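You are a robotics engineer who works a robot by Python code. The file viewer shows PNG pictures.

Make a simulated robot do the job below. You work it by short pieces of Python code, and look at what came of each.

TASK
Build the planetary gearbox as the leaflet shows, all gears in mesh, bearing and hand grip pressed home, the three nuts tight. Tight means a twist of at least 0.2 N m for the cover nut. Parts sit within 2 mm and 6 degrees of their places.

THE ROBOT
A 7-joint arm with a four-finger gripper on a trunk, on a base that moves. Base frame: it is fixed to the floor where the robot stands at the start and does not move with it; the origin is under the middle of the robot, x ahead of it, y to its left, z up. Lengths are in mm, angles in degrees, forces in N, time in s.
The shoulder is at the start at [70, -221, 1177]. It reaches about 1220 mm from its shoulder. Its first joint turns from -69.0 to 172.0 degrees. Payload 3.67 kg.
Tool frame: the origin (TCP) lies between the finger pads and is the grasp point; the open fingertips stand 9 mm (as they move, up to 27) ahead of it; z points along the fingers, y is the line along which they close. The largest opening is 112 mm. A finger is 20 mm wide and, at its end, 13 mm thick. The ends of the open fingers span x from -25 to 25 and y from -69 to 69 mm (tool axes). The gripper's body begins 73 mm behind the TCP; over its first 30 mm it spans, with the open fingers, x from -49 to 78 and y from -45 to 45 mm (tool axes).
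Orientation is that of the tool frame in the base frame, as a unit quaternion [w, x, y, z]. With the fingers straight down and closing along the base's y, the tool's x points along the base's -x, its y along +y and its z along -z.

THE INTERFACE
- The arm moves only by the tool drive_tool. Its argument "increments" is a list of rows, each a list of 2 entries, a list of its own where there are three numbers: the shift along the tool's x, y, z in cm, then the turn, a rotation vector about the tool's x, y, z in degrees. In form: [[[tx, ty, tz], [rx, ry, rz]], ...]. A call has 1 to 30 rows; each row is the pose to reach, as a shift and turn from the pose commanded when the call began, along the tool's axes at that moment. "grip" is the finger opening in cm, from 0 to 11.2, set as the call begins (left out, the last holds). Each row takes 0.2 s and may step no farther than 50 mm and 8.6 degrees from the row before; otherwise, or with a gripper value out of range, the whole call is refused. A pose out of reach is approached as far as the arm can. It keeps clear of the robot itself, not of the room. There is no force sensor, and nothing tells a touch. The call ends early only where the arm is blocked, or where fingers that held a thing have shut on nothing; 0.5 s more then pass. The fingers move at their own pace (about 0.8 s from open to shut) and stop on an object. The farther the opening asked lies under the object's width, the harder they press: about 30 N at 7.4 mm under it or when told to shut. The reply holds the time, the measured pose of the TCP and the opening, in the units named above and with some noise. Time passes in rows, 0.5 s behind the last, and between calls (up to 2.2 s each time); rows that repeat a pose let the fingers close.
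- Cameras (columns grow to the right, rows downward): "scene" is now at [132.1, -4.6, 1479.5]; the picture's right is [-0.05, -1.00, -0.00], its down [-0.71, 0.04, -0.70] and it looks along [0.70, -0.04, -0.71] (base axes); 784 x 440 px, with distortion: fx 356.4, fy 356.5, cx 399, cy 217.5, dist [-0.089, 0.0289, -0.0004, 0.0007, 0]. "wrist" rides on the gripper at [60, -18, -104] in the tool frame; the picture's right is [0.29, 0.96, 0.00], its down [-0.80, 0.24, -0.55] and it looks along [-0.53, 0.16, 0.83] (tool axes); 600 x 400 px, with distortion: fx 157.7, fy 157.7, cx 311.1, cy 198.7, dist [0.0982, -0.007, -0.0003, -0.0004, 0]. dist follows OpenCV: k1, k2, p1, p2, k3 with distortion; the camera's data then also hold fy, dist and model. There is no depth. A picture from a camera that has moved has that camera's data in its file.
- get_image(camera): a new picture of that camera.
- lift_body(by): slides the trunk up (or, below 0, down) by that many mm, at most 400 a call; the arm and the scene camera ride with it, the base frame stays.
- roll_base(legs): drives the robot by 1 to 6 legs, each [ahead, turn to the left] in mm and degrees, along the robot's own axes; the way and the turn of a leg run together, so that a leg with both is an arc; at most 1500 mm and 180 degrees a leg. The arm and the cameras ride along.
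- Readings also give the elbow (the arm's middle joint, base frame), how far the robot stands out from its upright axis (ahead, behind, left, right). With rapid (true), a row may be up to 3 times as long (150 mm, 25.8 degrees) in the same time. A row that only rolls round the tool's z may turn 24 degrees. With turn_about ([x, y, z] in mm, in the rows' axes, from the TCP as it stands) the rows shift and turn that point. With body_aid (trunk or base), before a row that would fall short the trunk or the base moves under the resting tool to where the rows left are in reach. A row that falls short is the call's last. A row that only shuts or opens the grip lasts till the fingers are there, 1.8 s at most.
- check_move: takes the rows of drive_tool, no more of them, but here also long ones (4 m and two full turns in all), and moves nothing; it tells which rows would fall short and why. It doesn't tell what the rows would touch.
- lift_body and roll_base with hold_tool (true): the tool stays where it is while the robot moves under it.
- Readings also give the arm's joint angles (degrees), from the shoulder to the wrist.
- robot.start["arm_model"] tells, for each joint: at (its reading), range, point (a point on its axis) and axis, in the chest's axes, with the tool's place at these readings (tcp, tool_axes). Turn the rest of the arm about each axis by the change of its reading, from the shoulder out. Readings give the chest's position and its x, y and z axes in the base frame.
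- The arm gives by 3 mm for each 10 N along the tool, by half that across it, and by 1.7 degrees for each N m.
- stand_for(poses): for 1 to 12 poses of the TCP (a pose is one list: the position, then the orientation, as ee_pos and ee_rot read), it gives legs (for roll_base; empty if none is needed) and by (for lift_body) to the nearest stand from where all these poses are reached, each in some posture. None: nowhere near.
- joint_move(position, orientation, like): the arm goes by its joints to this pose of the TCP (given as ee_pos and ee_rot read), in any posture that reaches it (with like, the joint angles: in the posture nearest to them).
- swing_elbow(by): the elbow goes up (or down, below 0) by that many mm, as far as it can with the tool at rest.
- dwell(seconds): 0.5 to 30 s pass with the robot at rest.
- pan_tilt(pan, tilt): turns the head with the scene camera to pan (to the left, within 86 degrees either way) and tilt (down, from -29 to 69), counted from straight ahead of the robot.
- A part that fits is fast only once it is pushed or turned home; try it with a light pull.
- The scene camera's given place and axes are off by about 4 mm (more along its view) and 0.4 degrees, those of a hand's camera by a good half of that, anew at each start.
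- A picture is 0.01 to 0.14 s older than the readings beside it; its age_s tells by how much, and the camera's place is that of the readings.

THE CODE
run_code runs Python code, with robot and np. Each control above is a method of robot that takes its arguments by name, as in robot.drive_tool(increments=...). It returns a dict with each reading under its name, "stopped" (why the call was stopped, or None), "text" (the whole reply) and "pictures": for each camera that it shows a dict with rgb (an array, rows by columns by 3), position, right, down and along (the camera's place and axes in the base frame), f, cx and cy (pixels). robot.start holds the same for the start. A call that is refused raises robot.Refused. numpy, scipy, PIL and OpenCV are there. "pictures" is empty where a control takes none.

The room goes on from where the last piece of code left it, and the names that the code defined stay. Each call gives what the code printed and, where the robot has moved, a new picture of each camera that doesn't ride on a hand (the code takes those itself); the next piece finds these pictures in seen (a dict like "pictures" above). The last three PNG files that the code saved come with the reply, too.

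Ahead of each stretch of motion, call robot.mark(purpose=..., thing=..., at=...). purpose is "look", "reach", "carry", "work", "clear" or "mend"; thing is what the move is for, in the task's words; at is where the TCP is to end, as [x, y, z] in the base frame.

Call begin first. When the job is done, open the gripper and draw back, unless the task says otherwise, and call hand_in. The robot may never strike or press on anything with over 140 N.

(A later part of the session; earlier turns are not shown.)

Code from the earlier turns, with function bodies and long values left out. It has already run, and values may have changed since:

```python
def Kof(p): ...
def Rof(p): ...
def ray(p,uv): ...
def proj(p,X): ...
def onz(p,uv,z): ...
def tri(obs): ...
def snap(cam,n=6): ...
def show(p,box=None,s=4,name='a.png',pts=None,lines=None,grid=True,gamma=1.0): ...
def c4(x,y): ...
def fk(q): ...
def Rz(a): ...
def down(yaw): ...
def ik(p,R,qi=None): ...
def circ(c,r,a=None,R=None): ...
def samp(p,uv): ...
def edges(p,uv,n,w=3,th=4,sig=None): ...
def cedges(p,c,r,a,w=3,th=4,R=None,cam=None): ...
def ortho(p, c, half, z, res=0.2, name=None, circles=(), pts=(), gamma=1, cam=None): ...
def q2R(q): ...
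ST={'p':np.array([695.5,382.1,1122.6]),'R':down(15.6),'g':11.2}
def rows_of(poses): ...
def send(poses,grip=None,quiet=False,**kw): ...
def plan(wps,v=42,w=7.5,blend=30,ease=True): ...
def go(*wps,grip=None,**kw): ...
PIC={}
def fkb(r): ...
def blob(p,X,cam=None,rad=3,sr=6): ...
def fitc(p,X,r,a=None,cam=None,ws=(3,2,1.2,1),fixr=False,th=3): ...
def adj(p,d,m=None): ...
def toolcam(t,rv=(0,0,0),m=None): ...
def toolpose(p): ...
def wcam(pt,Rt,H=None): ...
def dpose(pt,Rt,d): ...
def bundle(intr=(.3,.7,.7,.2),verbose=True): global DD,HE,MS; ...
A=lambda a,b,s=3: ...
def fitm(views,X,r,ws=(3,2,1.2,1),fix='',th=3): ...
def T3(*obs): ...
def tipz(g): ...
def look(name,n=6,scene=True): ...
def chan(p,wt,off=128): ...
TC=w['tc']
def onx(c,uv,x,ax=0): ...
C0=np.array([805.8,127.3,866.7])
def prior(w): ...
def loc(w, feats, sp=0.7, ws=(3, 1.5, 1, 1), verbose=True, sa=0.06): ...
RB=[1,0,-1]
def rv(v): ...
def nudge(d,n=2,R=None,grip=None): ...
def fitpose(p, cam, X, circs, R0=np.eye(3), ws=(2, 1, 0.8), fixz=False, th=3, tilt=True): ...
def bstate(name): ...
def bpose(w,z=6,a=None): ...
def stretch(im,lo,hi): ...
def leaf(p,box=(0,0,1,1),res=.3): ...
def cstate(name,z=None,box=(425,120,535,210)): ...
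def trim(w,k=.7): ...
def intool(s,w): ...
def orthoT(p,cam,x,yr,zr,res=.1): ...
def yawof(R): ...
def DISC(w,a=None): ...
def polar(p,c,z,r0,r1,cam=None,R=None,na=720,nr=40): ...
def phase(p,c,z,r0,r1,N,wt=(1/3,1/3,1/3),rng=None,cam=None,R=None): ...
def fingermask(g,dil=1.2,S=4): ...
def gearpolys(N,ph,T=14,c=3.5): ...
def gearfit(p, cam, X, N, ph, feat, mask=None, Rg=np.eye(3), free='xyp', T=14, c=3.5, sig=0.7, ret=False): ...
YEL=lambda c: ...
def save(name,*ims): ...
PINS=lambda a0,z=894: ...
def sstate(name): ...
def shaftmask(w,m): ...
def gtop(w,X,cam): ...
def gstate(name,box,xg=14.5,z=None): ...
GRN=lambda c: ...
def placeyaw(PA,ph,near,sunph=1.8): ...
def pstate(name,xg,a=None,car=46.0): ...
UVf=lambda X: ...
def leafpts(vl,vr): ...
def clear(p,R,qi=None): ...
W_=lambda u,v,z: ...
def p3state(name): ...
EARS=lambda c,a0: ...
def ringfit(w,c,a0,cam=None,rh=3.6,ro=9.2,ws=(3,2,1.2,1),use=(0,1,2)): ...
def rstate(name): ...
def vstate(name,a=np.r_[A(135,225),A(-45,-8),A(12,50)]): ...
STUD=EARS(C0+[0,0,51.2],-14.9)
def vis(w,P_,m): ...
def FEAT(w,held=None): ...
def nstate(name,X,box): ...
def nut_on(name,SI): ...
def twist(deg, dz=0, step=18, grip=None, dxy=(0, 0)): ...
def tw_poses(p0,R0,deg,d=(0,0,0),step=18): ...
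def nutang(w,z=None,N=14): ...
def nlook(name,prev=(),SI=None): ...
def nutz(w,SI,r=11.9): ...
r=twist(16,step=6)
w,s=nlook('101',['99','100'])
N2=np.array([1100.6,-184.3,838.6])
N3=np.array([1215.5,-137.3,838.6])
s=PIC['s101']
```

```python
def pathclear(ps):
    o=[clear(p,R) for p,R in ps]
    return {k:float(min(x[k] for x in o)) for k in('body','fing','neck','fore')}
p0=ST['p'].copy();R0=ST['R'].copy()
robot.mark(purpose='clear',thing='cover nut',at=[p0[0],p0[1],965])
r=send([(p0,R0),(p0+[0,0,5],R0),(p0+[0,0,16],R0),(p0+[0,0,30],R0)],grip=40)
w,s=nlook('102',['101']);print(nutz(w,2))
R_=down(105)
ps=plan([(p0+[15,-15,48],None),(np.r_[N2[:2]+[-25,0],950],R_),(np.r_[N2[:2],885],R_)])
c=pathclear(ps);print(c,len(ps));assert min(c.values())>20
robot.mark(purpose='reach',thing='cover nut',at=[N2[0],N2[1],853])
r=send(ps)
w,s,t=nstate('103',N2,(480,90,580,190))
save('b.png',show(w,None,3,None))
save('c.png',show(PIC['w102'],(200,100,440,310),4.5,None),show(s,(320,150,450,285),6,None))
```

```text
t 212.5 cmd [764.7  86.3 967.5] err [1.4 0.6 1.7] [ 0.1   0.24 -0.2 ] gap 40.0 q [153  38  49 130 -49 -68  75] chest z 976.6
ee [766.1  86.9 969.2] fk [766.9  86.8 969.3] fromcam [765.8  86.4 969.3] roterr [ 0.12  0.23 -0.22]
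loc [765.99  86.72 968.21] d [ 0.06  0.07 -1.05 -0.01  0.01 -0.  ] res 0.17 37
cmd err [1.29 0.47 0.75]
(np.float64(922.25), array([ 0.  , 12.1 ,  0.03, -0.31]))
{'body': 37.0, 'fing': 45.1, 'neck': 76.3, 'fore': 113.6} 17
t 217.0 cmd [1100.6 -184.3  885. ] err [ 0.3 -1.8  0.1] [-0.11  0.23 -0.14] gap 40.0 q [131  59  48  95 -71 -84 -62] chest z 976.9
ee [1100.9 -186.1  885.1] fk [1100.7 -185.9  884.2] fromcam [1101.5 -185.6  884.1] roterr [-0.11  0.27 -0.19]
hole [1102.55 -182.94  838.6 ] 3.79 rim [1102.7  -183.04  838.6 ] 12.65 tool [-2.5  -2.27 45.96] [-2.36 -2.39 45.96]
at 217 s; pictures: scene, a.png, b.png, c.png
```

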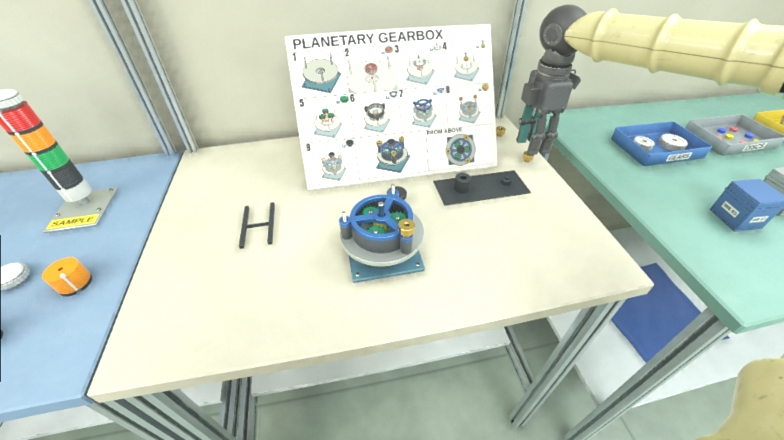

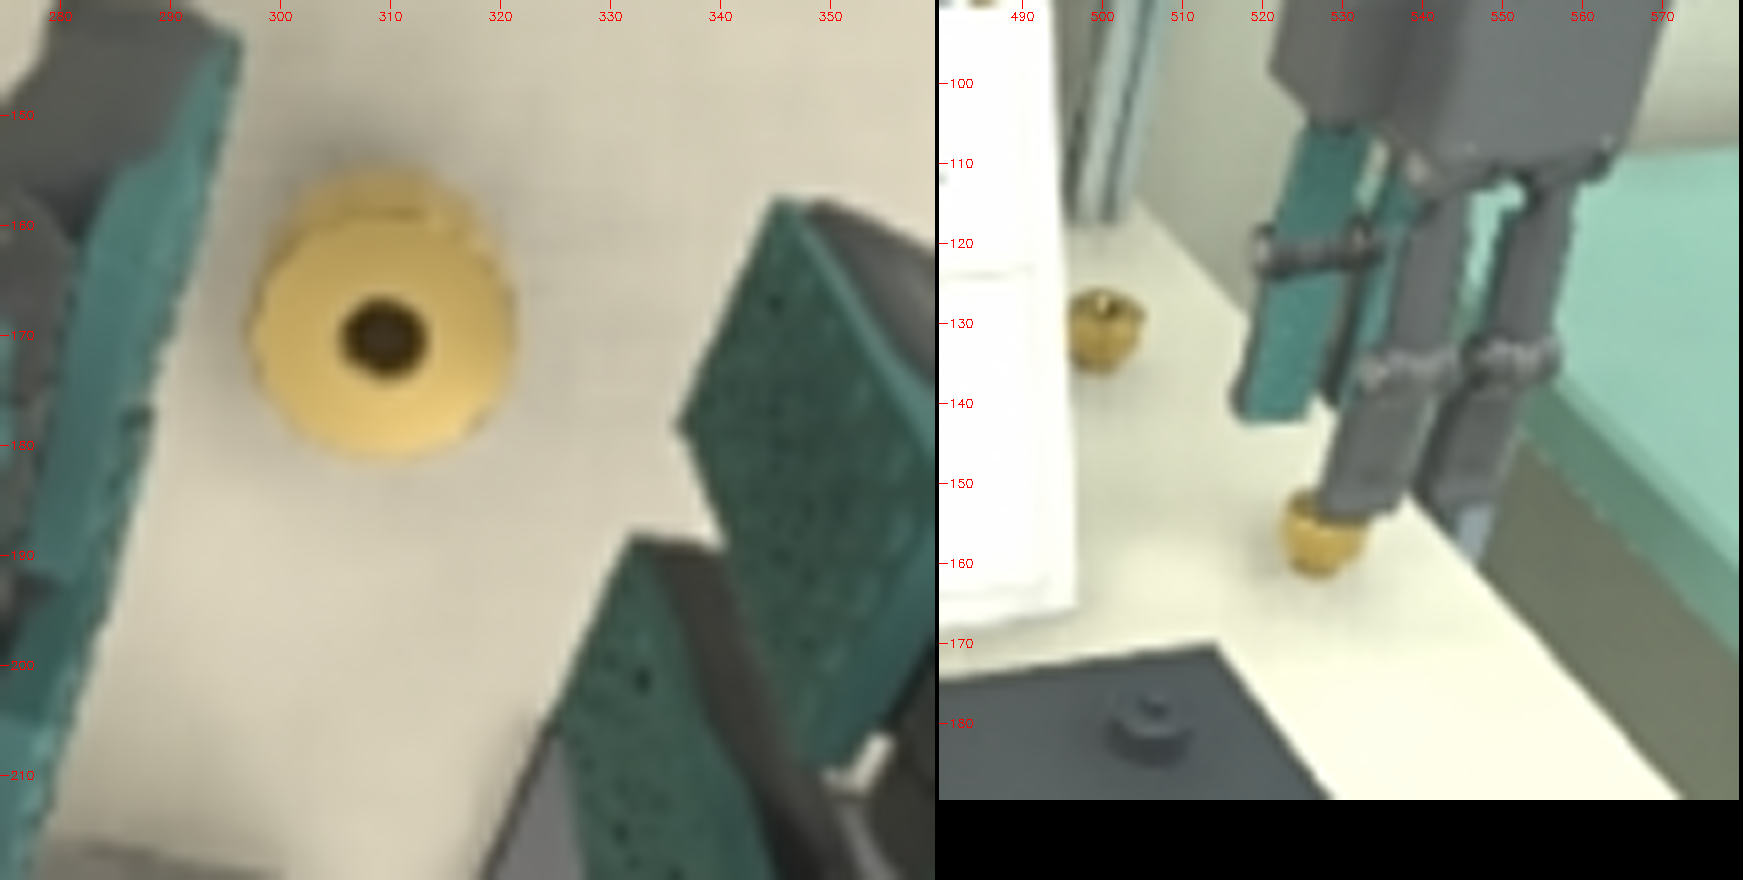

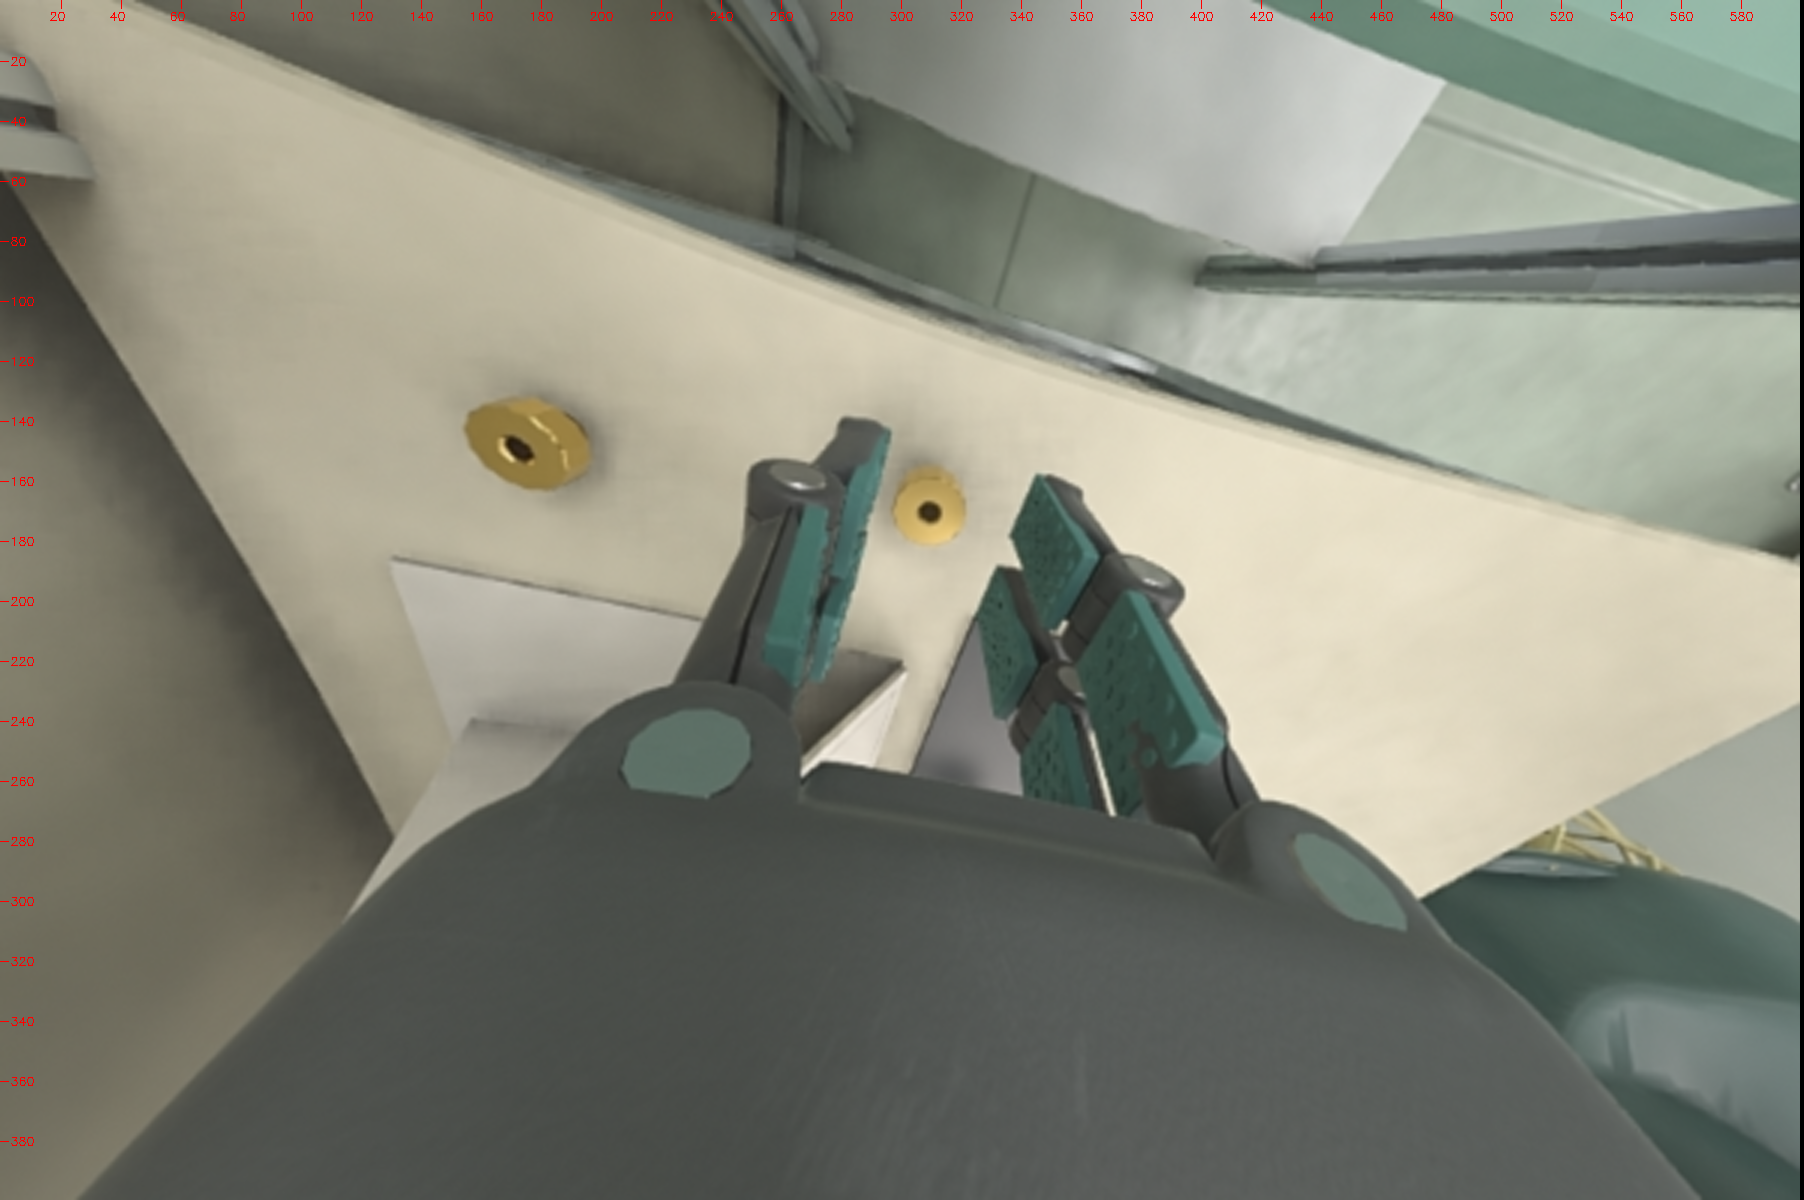

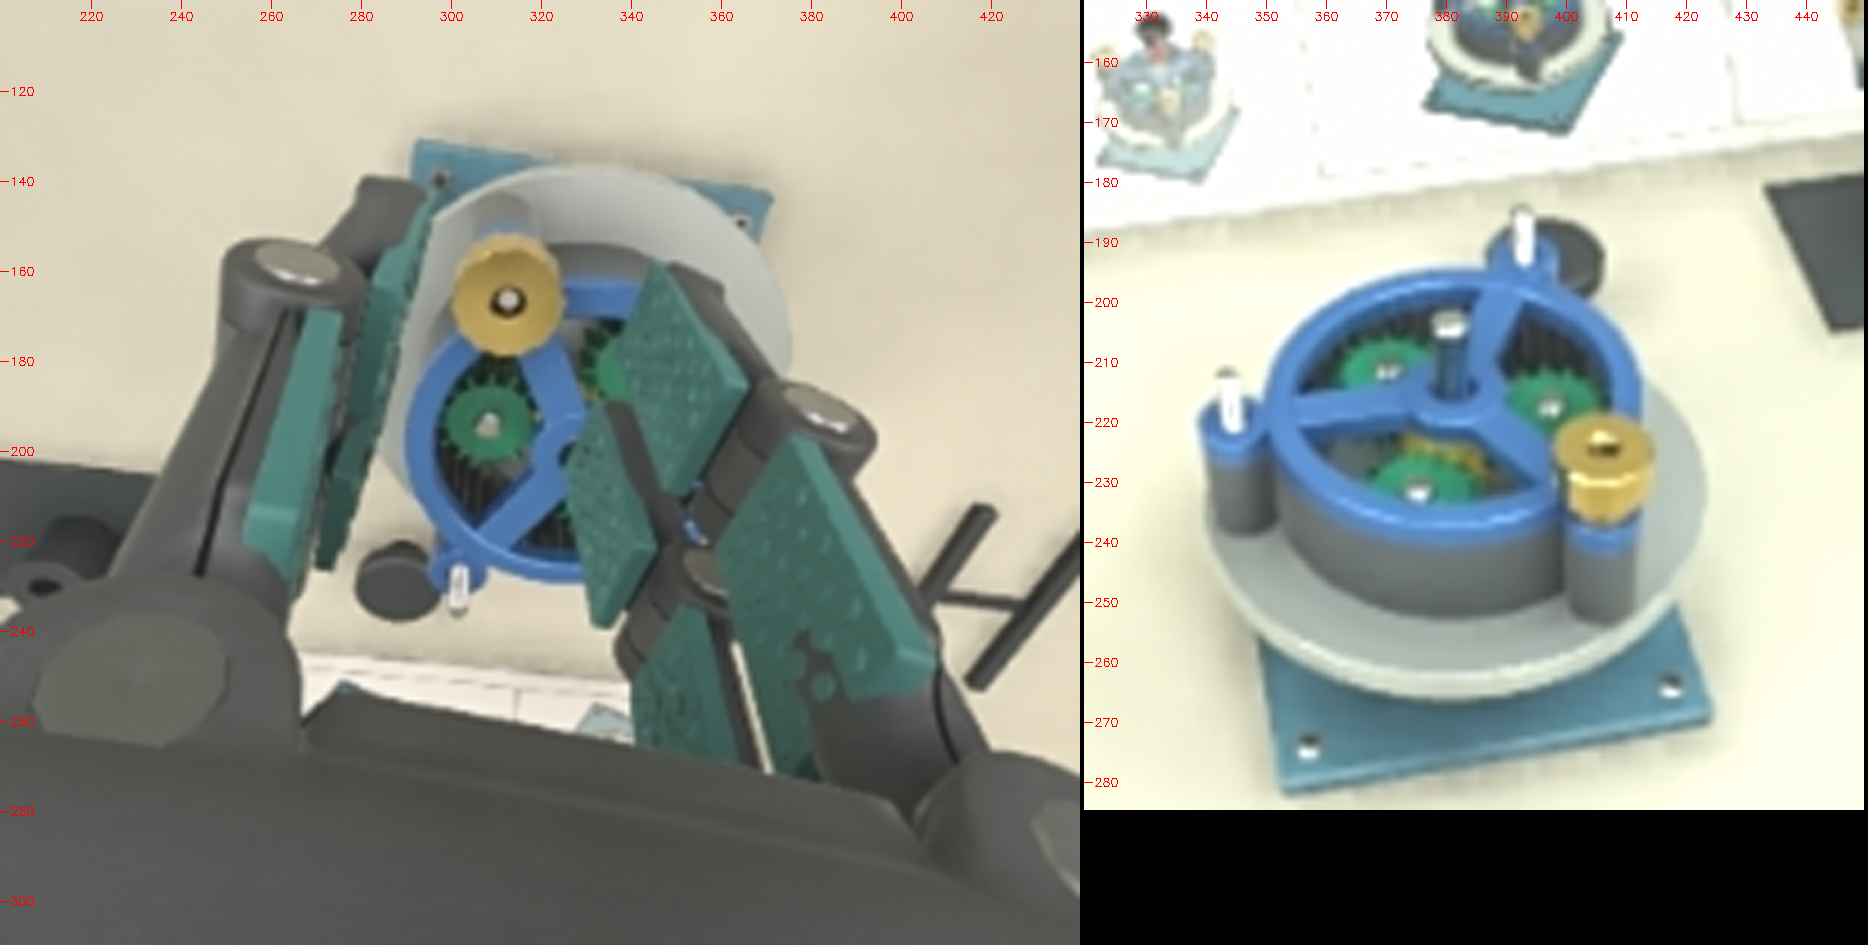

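```python
w=PIC['w103']
for q in((130.5,186),(301,220.5),(31,59),(20,58),(0,60),(130,278)): print(q,np.round(UVf(onz(w['cam'],q,818.5)),1))
h3=fitc(w,onz(w['cam'],(172,149),838.6),3.8,ws=(2,1.2,1));print(h3[:2],UVf(h3[0]))
N2=np.array([1102.6,-183.0,838.6])
d=w['tp'][1]@(t-[-.6,-.2,15.0]);print(d)
r=go((ST['p']+d*[.85,.85,0]+[0,0,-12],None),(ST['p']+d*[.85,.85,1],None),v=10)
w,s,t=nstate('104',N2,(480,90,580,190))
h3=fitc(w,h3[0],3.8,ws=(3,2,1.2,1));print(h3[:2],UVf(h3[0]))
save('b.png',show(w,None,3,None))
```

```text
(130.5, 186) [1196.7 -379.9  818.5]
(301, 220.5) [1005.1 -379.8  818.5]
(31, 59) [1223.3 -477.3  818.5]
(20, 58) [1229.3 -475.5  818.5]
(0, 60) [1241.4 -469.9  818.5]
(130, 278) [1240.4 -188.7  818.5]
(array([1213.42742736, -136.36808977,  838.6       ]), np.float64(3.309341199151701)) [1136.  -447.8  838.6]
[  1.5256441    2.20519226 -30.97494755]
t 218.4 cmd [1101.9 -182.4  854. ] err [-1.1 -2.6  1.2] [-0.11  0.23 -0.14] gap 40.0 q [129  59  48  96 -72 -82 -61] chest z 977.0
ee [1100.8 -185.   855.2] fk [1101.2 -183.7  855.5] fromcam [1101.1 -184.2  855.5] roterr [-0.12  0.24 -0.27]
hole [1101.52 -183.91  838.6 ] 3.96 rim [1101.43 -183.91  838.6 ] 11.63 tool [-0.53 -0.79 16.76] [-0.55 -0.7  16.76]
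(array([1212.37364847, -137.7861229 ,  838.6       ]), np.float64(3.2995886970216164)) [1134.6 -448.9  838.6]
at 218 s; pictures: scene, a.png, b.png
```

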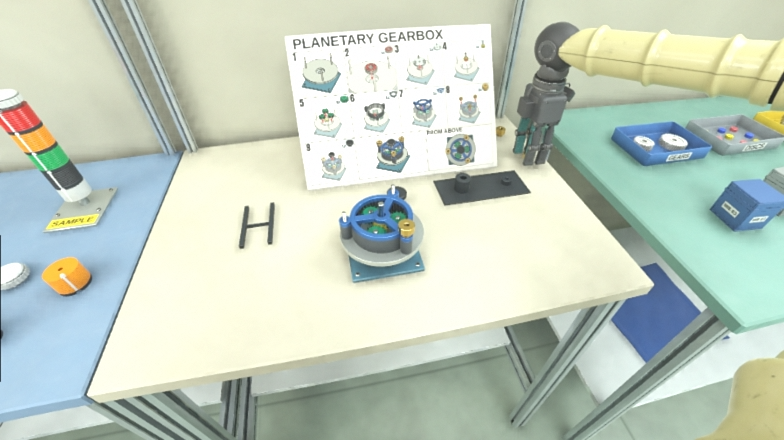

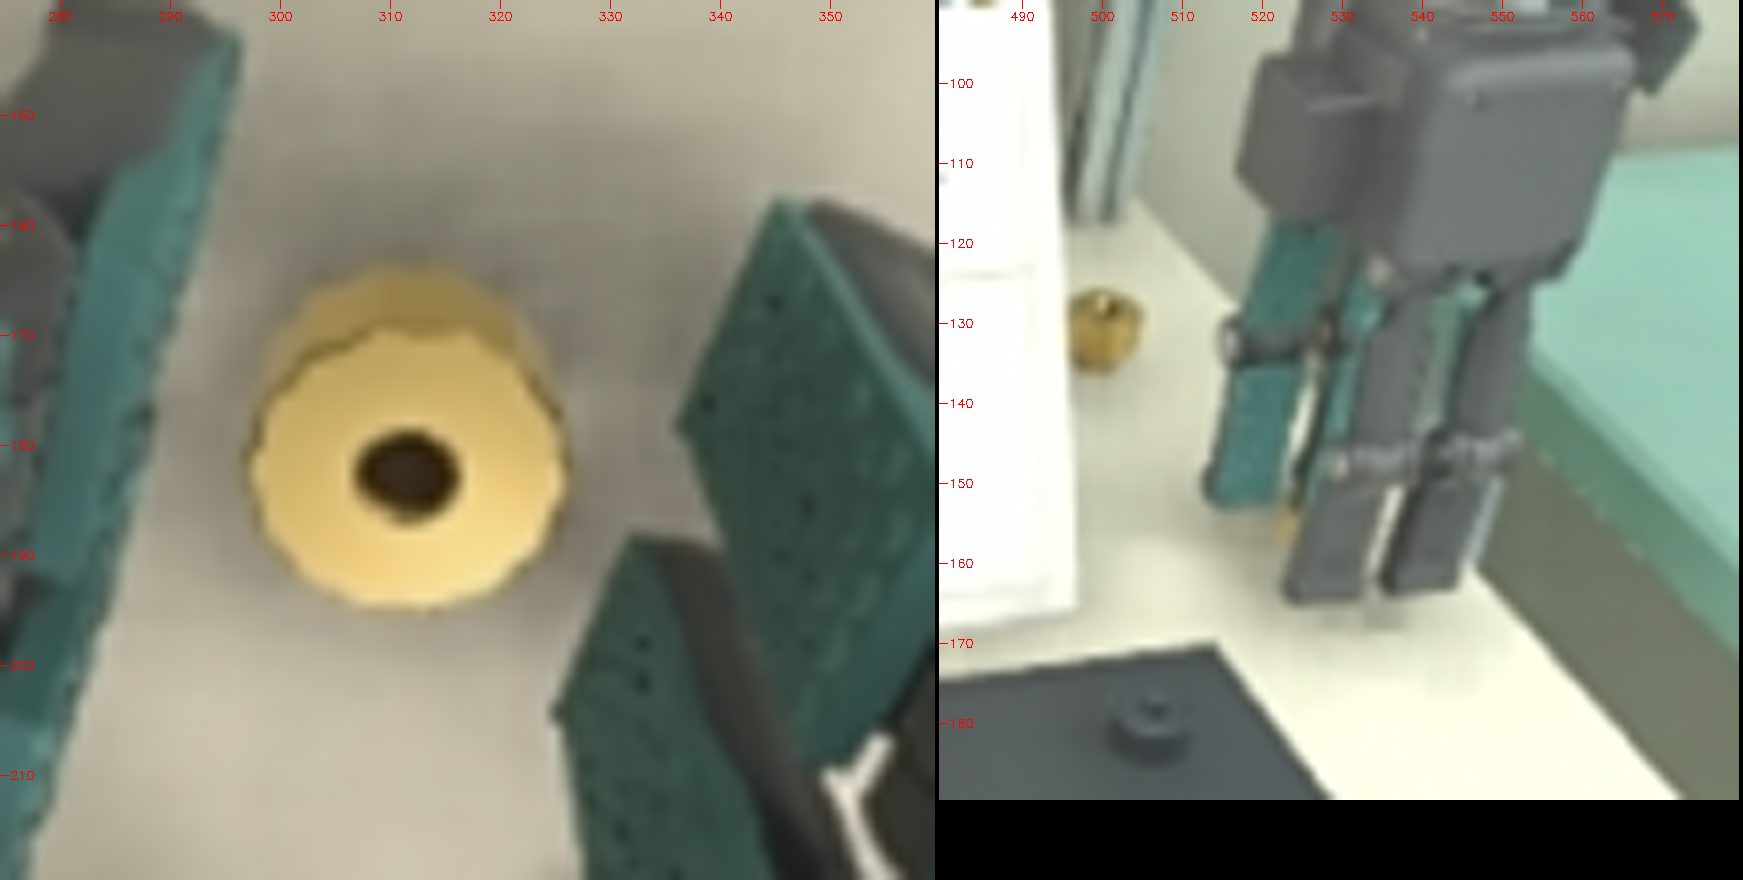

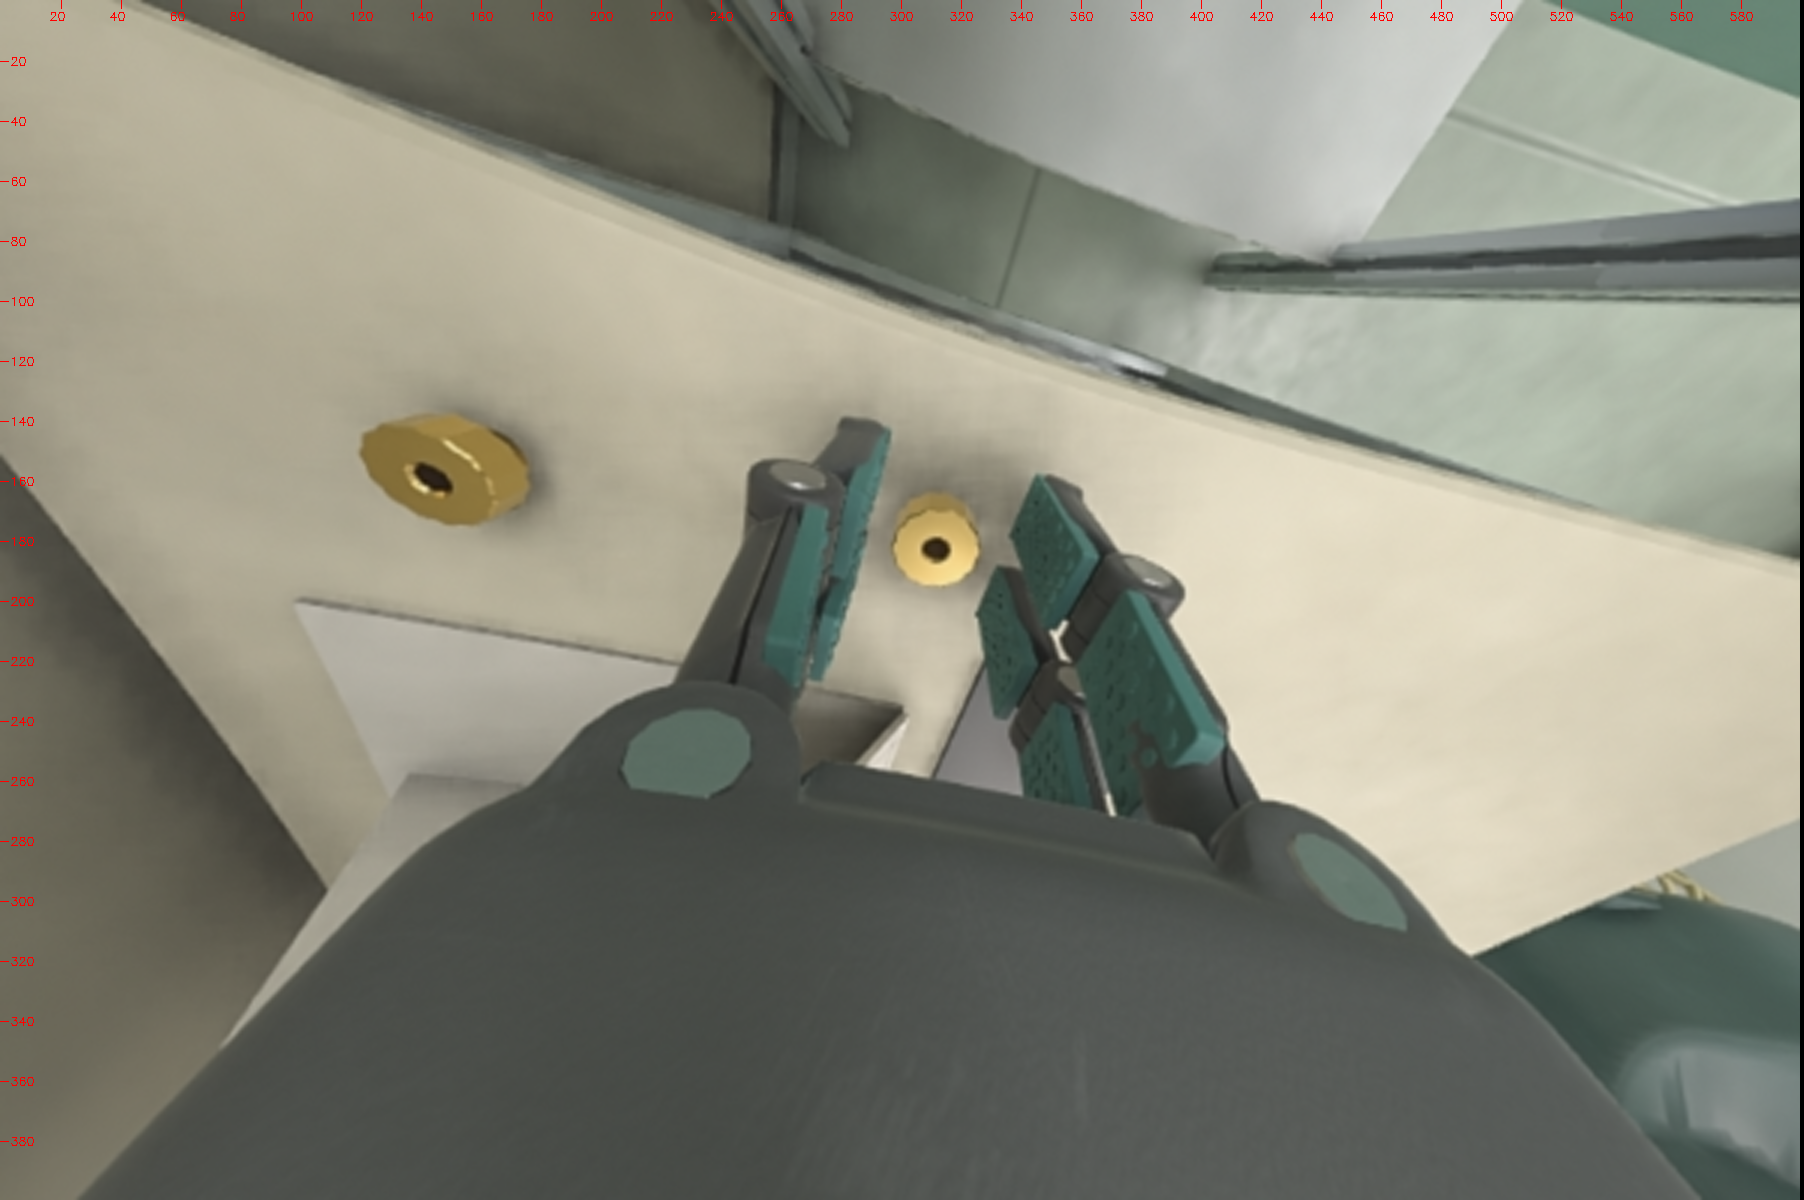

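```python
p1=ST['p']+[0.4,0.1,-1.2]
r=send([(p1,ST['R'])]*3,grip=12)
w,s,t=nstate('105',np.array([1101.5,-183.9,838.6]),(480,90,580,190))
h=fitc(w,[0,0,15.06],3.8,cam=TC,ws=(2,1.2,1));print(h[:2])
```

```text
t 219.2 cmd [1102.3 -182.3  852.8] err [-0.4 -1.5  2.9] [-0.02  0.16 -0.14] gap 22.1 q [129  59  48  96 -72 -82 -61] chest z 977.0
ee [1101.9 -183.8  855.7] fk [1101.8 -183.1  855. ] fromcam [1101.7 -183.2  854.2] roterr [-0.06  0.36 -0.2 ]
hole [1101.63 -183.53  838.6 ] 3.94 rim [1101.8 -184.3  838.6] 12.44 tool [-0.01  0.08 16.33] [ 0.78  0.12 16.33]
(array([ 0.62990969, -0.11889632, 15.06      ]), np.float64(3.88859652226181))
at 219 s; pictures: scene, a.png
```

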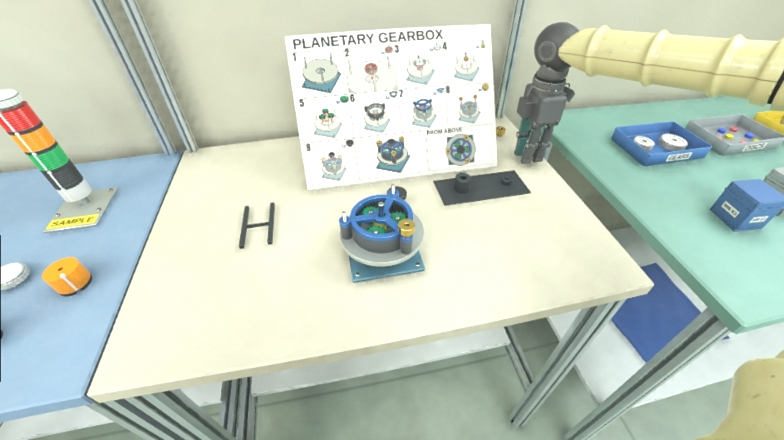

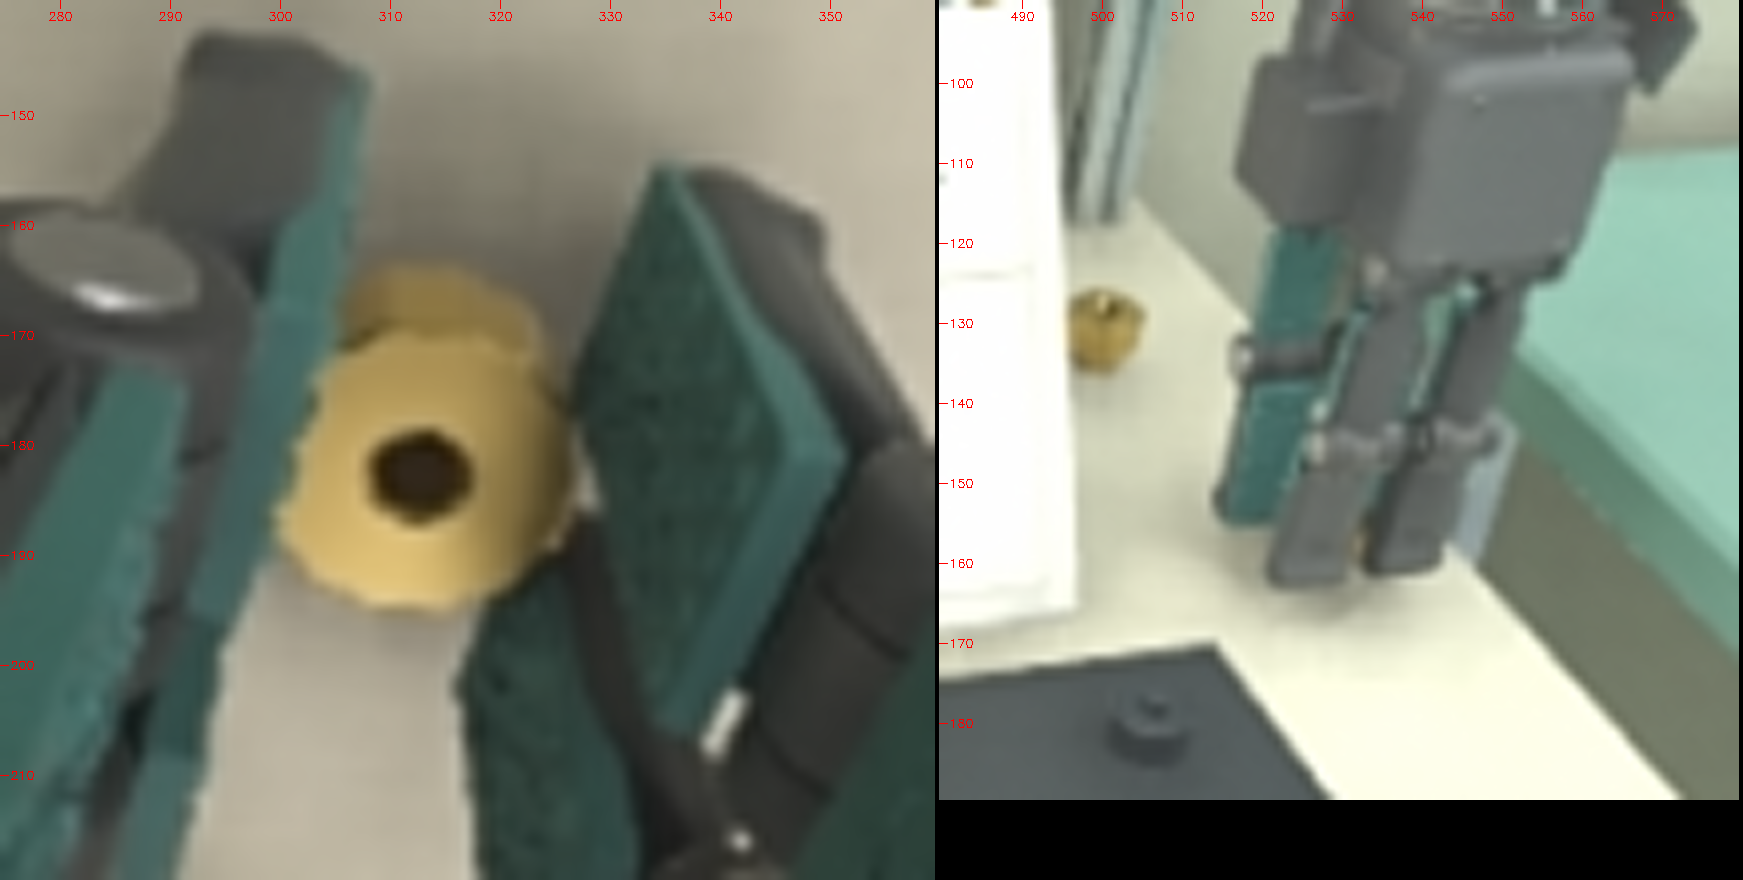

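```python
zn=16.7;SI=1
for k in range(3): print(k,clear(np.r_[STUD[k][:2],945],down(245)))
R_=down(245);p0=ST['p'].copy();T=np.r_[STUD[SI][:2],STUD[SI][2]+zn+21+5.5]
ps=plan([(p0+[-8,-2,60],None),(np.array([940,-40,990.]),down(175)),(T+[0,0,28],R_),(T,R_)],v=45,w=8.2)
c=pathclear(ps);print(c,len(ps));assert min(c.values())>20
robot.mark(purpose='carry',thing='cover nut',at=[T[0],T[1],944])
r=send(ps);print(r['joints allow a turn about the tool\'s z of'],r['elbow'])
w,s,e=nut_on('106',SI)
```

```text
0 {'body': np.float64(152.4), 'fing': np.float64(128.7), 'neck': np.float64(214.6), 'fore': np.float64(256.6), 'q': array([165.,   0.,  14., 119.,  -5., -46., 147.]), 'elbow': array([ 545.,  -84., 1471.])}
1 {'body': np.float64(195.8), 'fing': np.float64(172.0), 'neck': np.float64(257.8), 'fore': np.float64(299.9), 'q': array([167.,  -2.,  24., 122.,  -5., -46., 158.]), 'elbow': array([ 518.,  -65., 1476.])}
2 {'body': np.float64(239.0), 'fing': np.float64(215.8), 'neck': np.float64(301.1), 'fore': np.float64(343.2), 'q': array([170.,  13.,  24., 132., -22., -46., 168.]), 'elbow': array([ 532., -203., 1473.])}
{'body': 31.0, 'fing': 26.2, 'neck': 69.3, 'fore': 106.4} 21
t 224.4 cmd [790.6 183.6 961.1] err [-2.4 -0.2  4. ] [-0.25 -0.03 -0.32] gap 22.1 q [ 126   35   76  122  -61  -82 -148] chest z 977.0
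[360.0, -30.0] [810.1, -297.4, 1235.1]
ee [788.2 183.4 965.1] fk [790.1 182.2 963.9] fromcam [789.8 182.8 965. ] roterr [-0.16 -0.02 -0.3 ]
[4, 0, 14]
loc [789.52 183.25 964.76] d [ 0.5   0.15 -0.28  0.   -0.01  0.  ] res 0.11 18
nut in hand [-0.28 -0.11 16.7 ] 4.15 [-0.22  0.01 16.7 ] cmd err [-1.09 -0.34  3.66]
nut bottom vs stud top [-1.08 -0.44  9.16] yaw -115.3
at 224 s; pictures: scene, a.png
```

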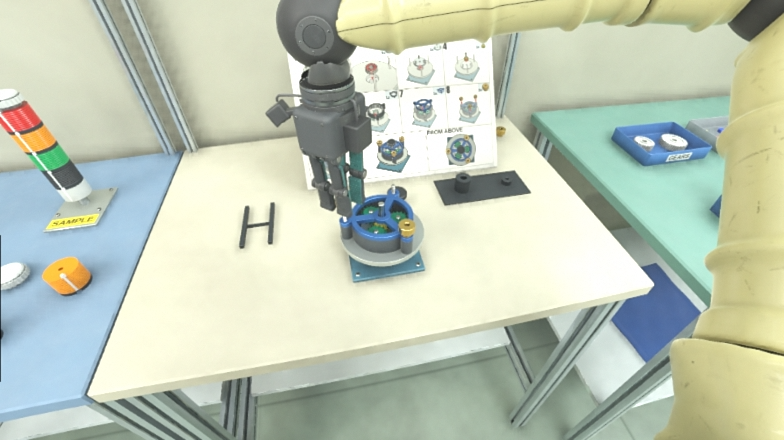

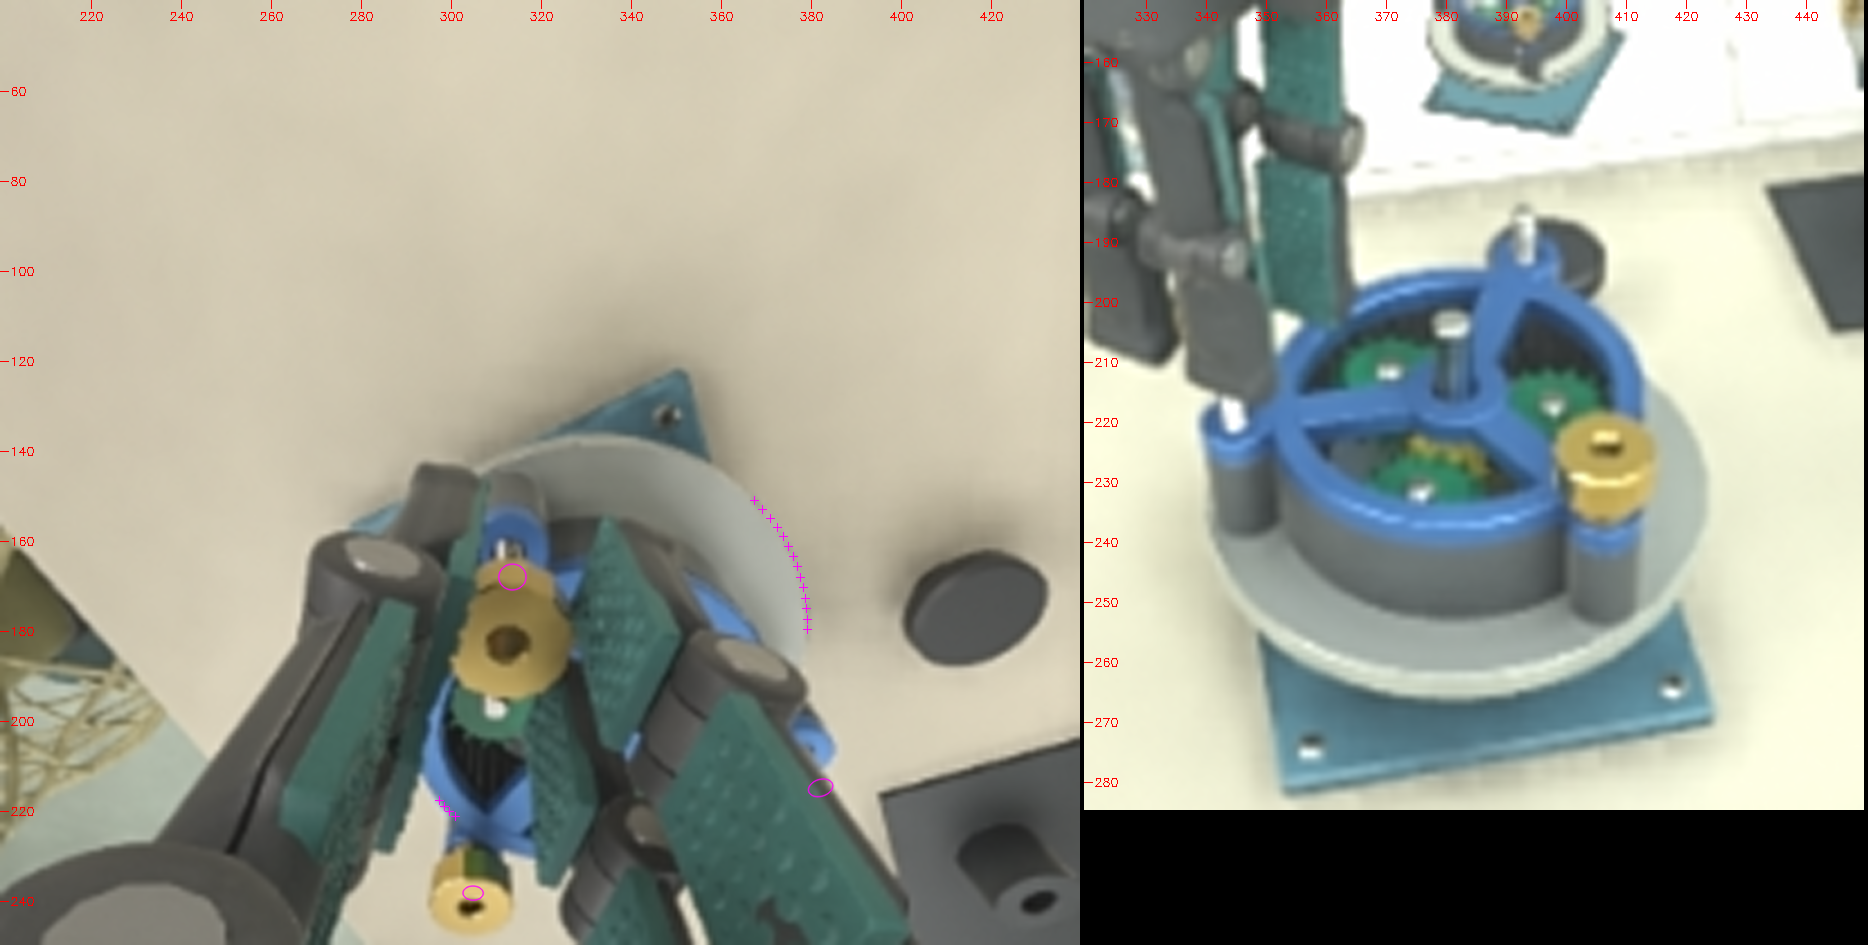

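```python
print(RB)
def near_rim(w,z):
    cam=w['cam'];o=cam['position'];m=fingermask(w['r']['finger_gap'],dil=3.5)>0;a=A(0,360);n=circ([0,0,0],1,a);P_=circ(np.r_[C0[:2],z],69.1,a)
    ok=vis(w,P_,m)&(((o-P_)*n).sum(1)>8)
    for zz in(875,885,895,903,915,925):
        Q=P_+(o-P_)*((zz-z)/(o[2]-z))
        for q in STUD: ok&=np.linalg.norm(Q[:,:2]-q[:2],axis=1)>14
    return a[ok]
for k in('83','84','90','94','98','102','106'):
    w=PIC['w'+k];a=near_rim(w,861);out=[]
    for z in(859,863):
        aa,e,n=cedges(chan(w,[1/3]*3),np.r_[C0[:2],861],69.1,a,2,2.5,cam=w['cam']);out.append(((proj(w['cam'],circ(np.r_[C0[:2],z],69.1,aa))-e)*n).sum(1))
    zz=859-4*out[0]/(out[1]-out[0]);print(k,len(a),np.round(np.percentile(zz,[25,50,75]),1))
w=PIC['w106']
save('a.png',show(w,(270,115,390,250),10,None,pts=np.vstack([proj(w['cam'],circ(np.r_[C0[:2],z],69.1,near_rim(w,861))) for z in(861,866.7)]+[proj(w['cam'],circ(np.r_[STUD[2][:2],922.8],11.9,A(0,360)[::6]))])))
```

```text
[1, 0, -1]
83 21 [855.3 856.1 857.1]
84 11 [848.8 852.5 861.8]
90 9 [883.3 887.8 888.9]
94 20 [861.7 864.7 872.7]
98 24 [858.9 862.4 868.8]
102 20 [855.2 856.3 857. ]
106 19 [857.  858.  858.8]
at 224 s; pictures: a.png
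```

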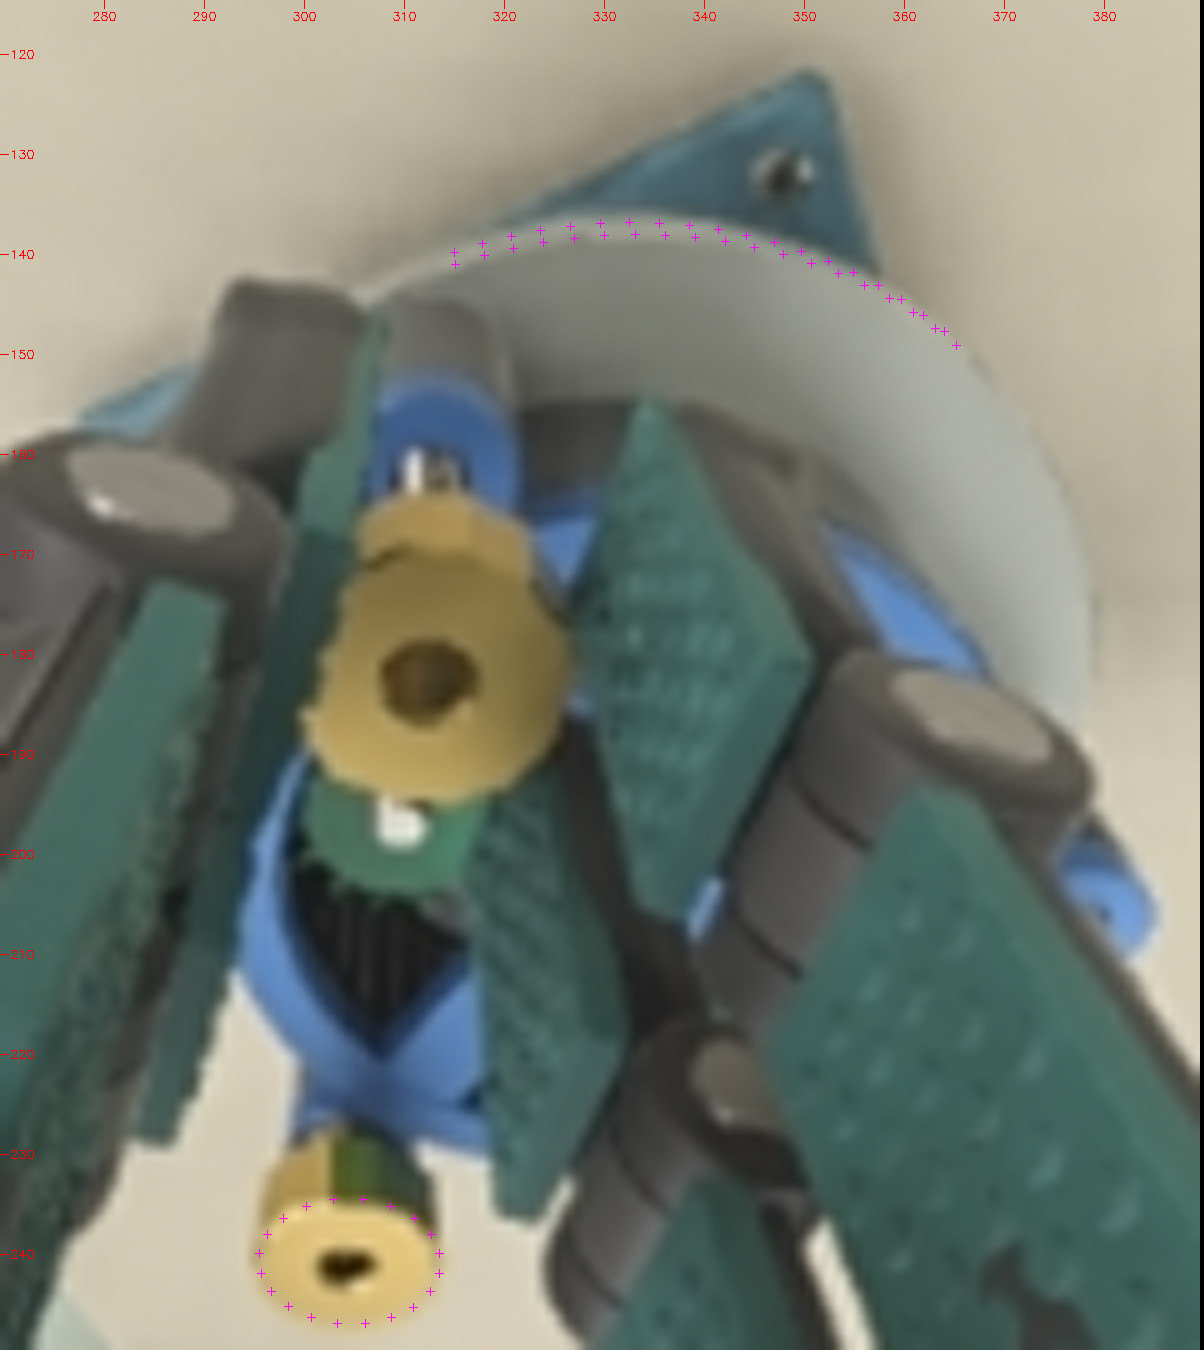

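```python
DONE=[2]
def FEAT2(w,held):
    F=FEAT(w,held);cam=w['cam'];o=cam['position']
    F.append((w,np.r_[C0[:2],856.5],69.1,near_rim(w,856.5)))
    m=fingermask(w['r']['finger_gap'],dil=3.5)>0;a=A(0,360)[::3];n=circ([0,0,0],1,a)
    for k in DONE:
        c=np.r_[STUD[k][:2],922.8];P_=circ(c,11.9,a);F.append((chan(w,[1,0,-1]),c,11.9,a[vis(w,P_,m)&(((o-P_)*n).sum(1)<0)]))
    return [x for x in F if len(x[3])>3]
def nut_on(name,SI,new=True):
    w,s=look(name) if new else (PIC['w'+name],PIC['s'+name]);F=FEAT2(w,[(12.3,zn,zn+13)]);print([len(x[3]) for x in F])
    pt,Rt=loc(w,F)
    h=fitc(w,[0,0,zn],3.8,cam=TC,ws=(2,1.2,1));o=fitc(w,[0,0,zn],11.9,A(125,235),cam=TC,ws=(2,1.2,1),fixr=True)
    print('nut in hand',np.round(h[0],2),round(h[1],2),np.round(o[0],2),'cmd err',np.round(pt-ST['p'],2))
    c=(h[0]+o[0])/2
    e=pt+Rt@(c+[0,0,21])-STUD[SI];print('nut bottom vs stud top',np.round(e,2),'yaw',round(yawof(Rt),2))
    save('a.png',show(w,(200,60,440,270),4.5,None,lines=[proj(w['cam'],circ(q,3)) for q in STUD],pts=np.vstack([proj(w['cam'],circ(x[1],x[2],x[3])) for x in F])),show(s,(320,150,450,285),6,None))
    return w,s,e
w,s,e=nut_on('106',SI,False)
r=nudge([-e[0]*.7,-e[1]*.7,-(e[2]-5)],2)
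w,s,e=nut_on('107',SI)
```

```text
[4, 14, 20, 10]
loc [789.65 183.27 964.51] d [ 0.63  0.16 -0.53  0.01  0.    0.01] res 0.1 48
nut in hand [-0.28 -0.11 16.7 ] 4.15 [-0.22  0.01 16.7 ] cmd err [-0.97 -0.32  3.41]
nut bottom vs stud top [-1.1  -0.63  8.91] yaw -115.29
t 225.1 cmd [791.4 184.  957.2] err [-0.8 -1.   1.9] [-0.25 -0.03 -0.32] gap 22.1 q [ 126   35   76  122  -61  -82 -148] chest z 977.0
ee [790.6 183.  959.1] fk [791.  182.7 959.6] fromcam [790.5 182.7 959.6] roterr [-0.24  0.02 -0.27]
[14, 19]
loc [791.17 183.63 959.39] d [ 0.62  0.76  0.06  0.01 -0.01  0.01] res 0.1 33
nut in hand [-0.26 -0.1  16.7 ] 4.1 [-0.25 -0.01 16.7 ] cmd err [-0.22 -0.4   2.2 ]
nut bottom vs stud top [ 0.39 -0.32  3.79] yaw -115.26
at 225 s; pictures: scene, a.png
```

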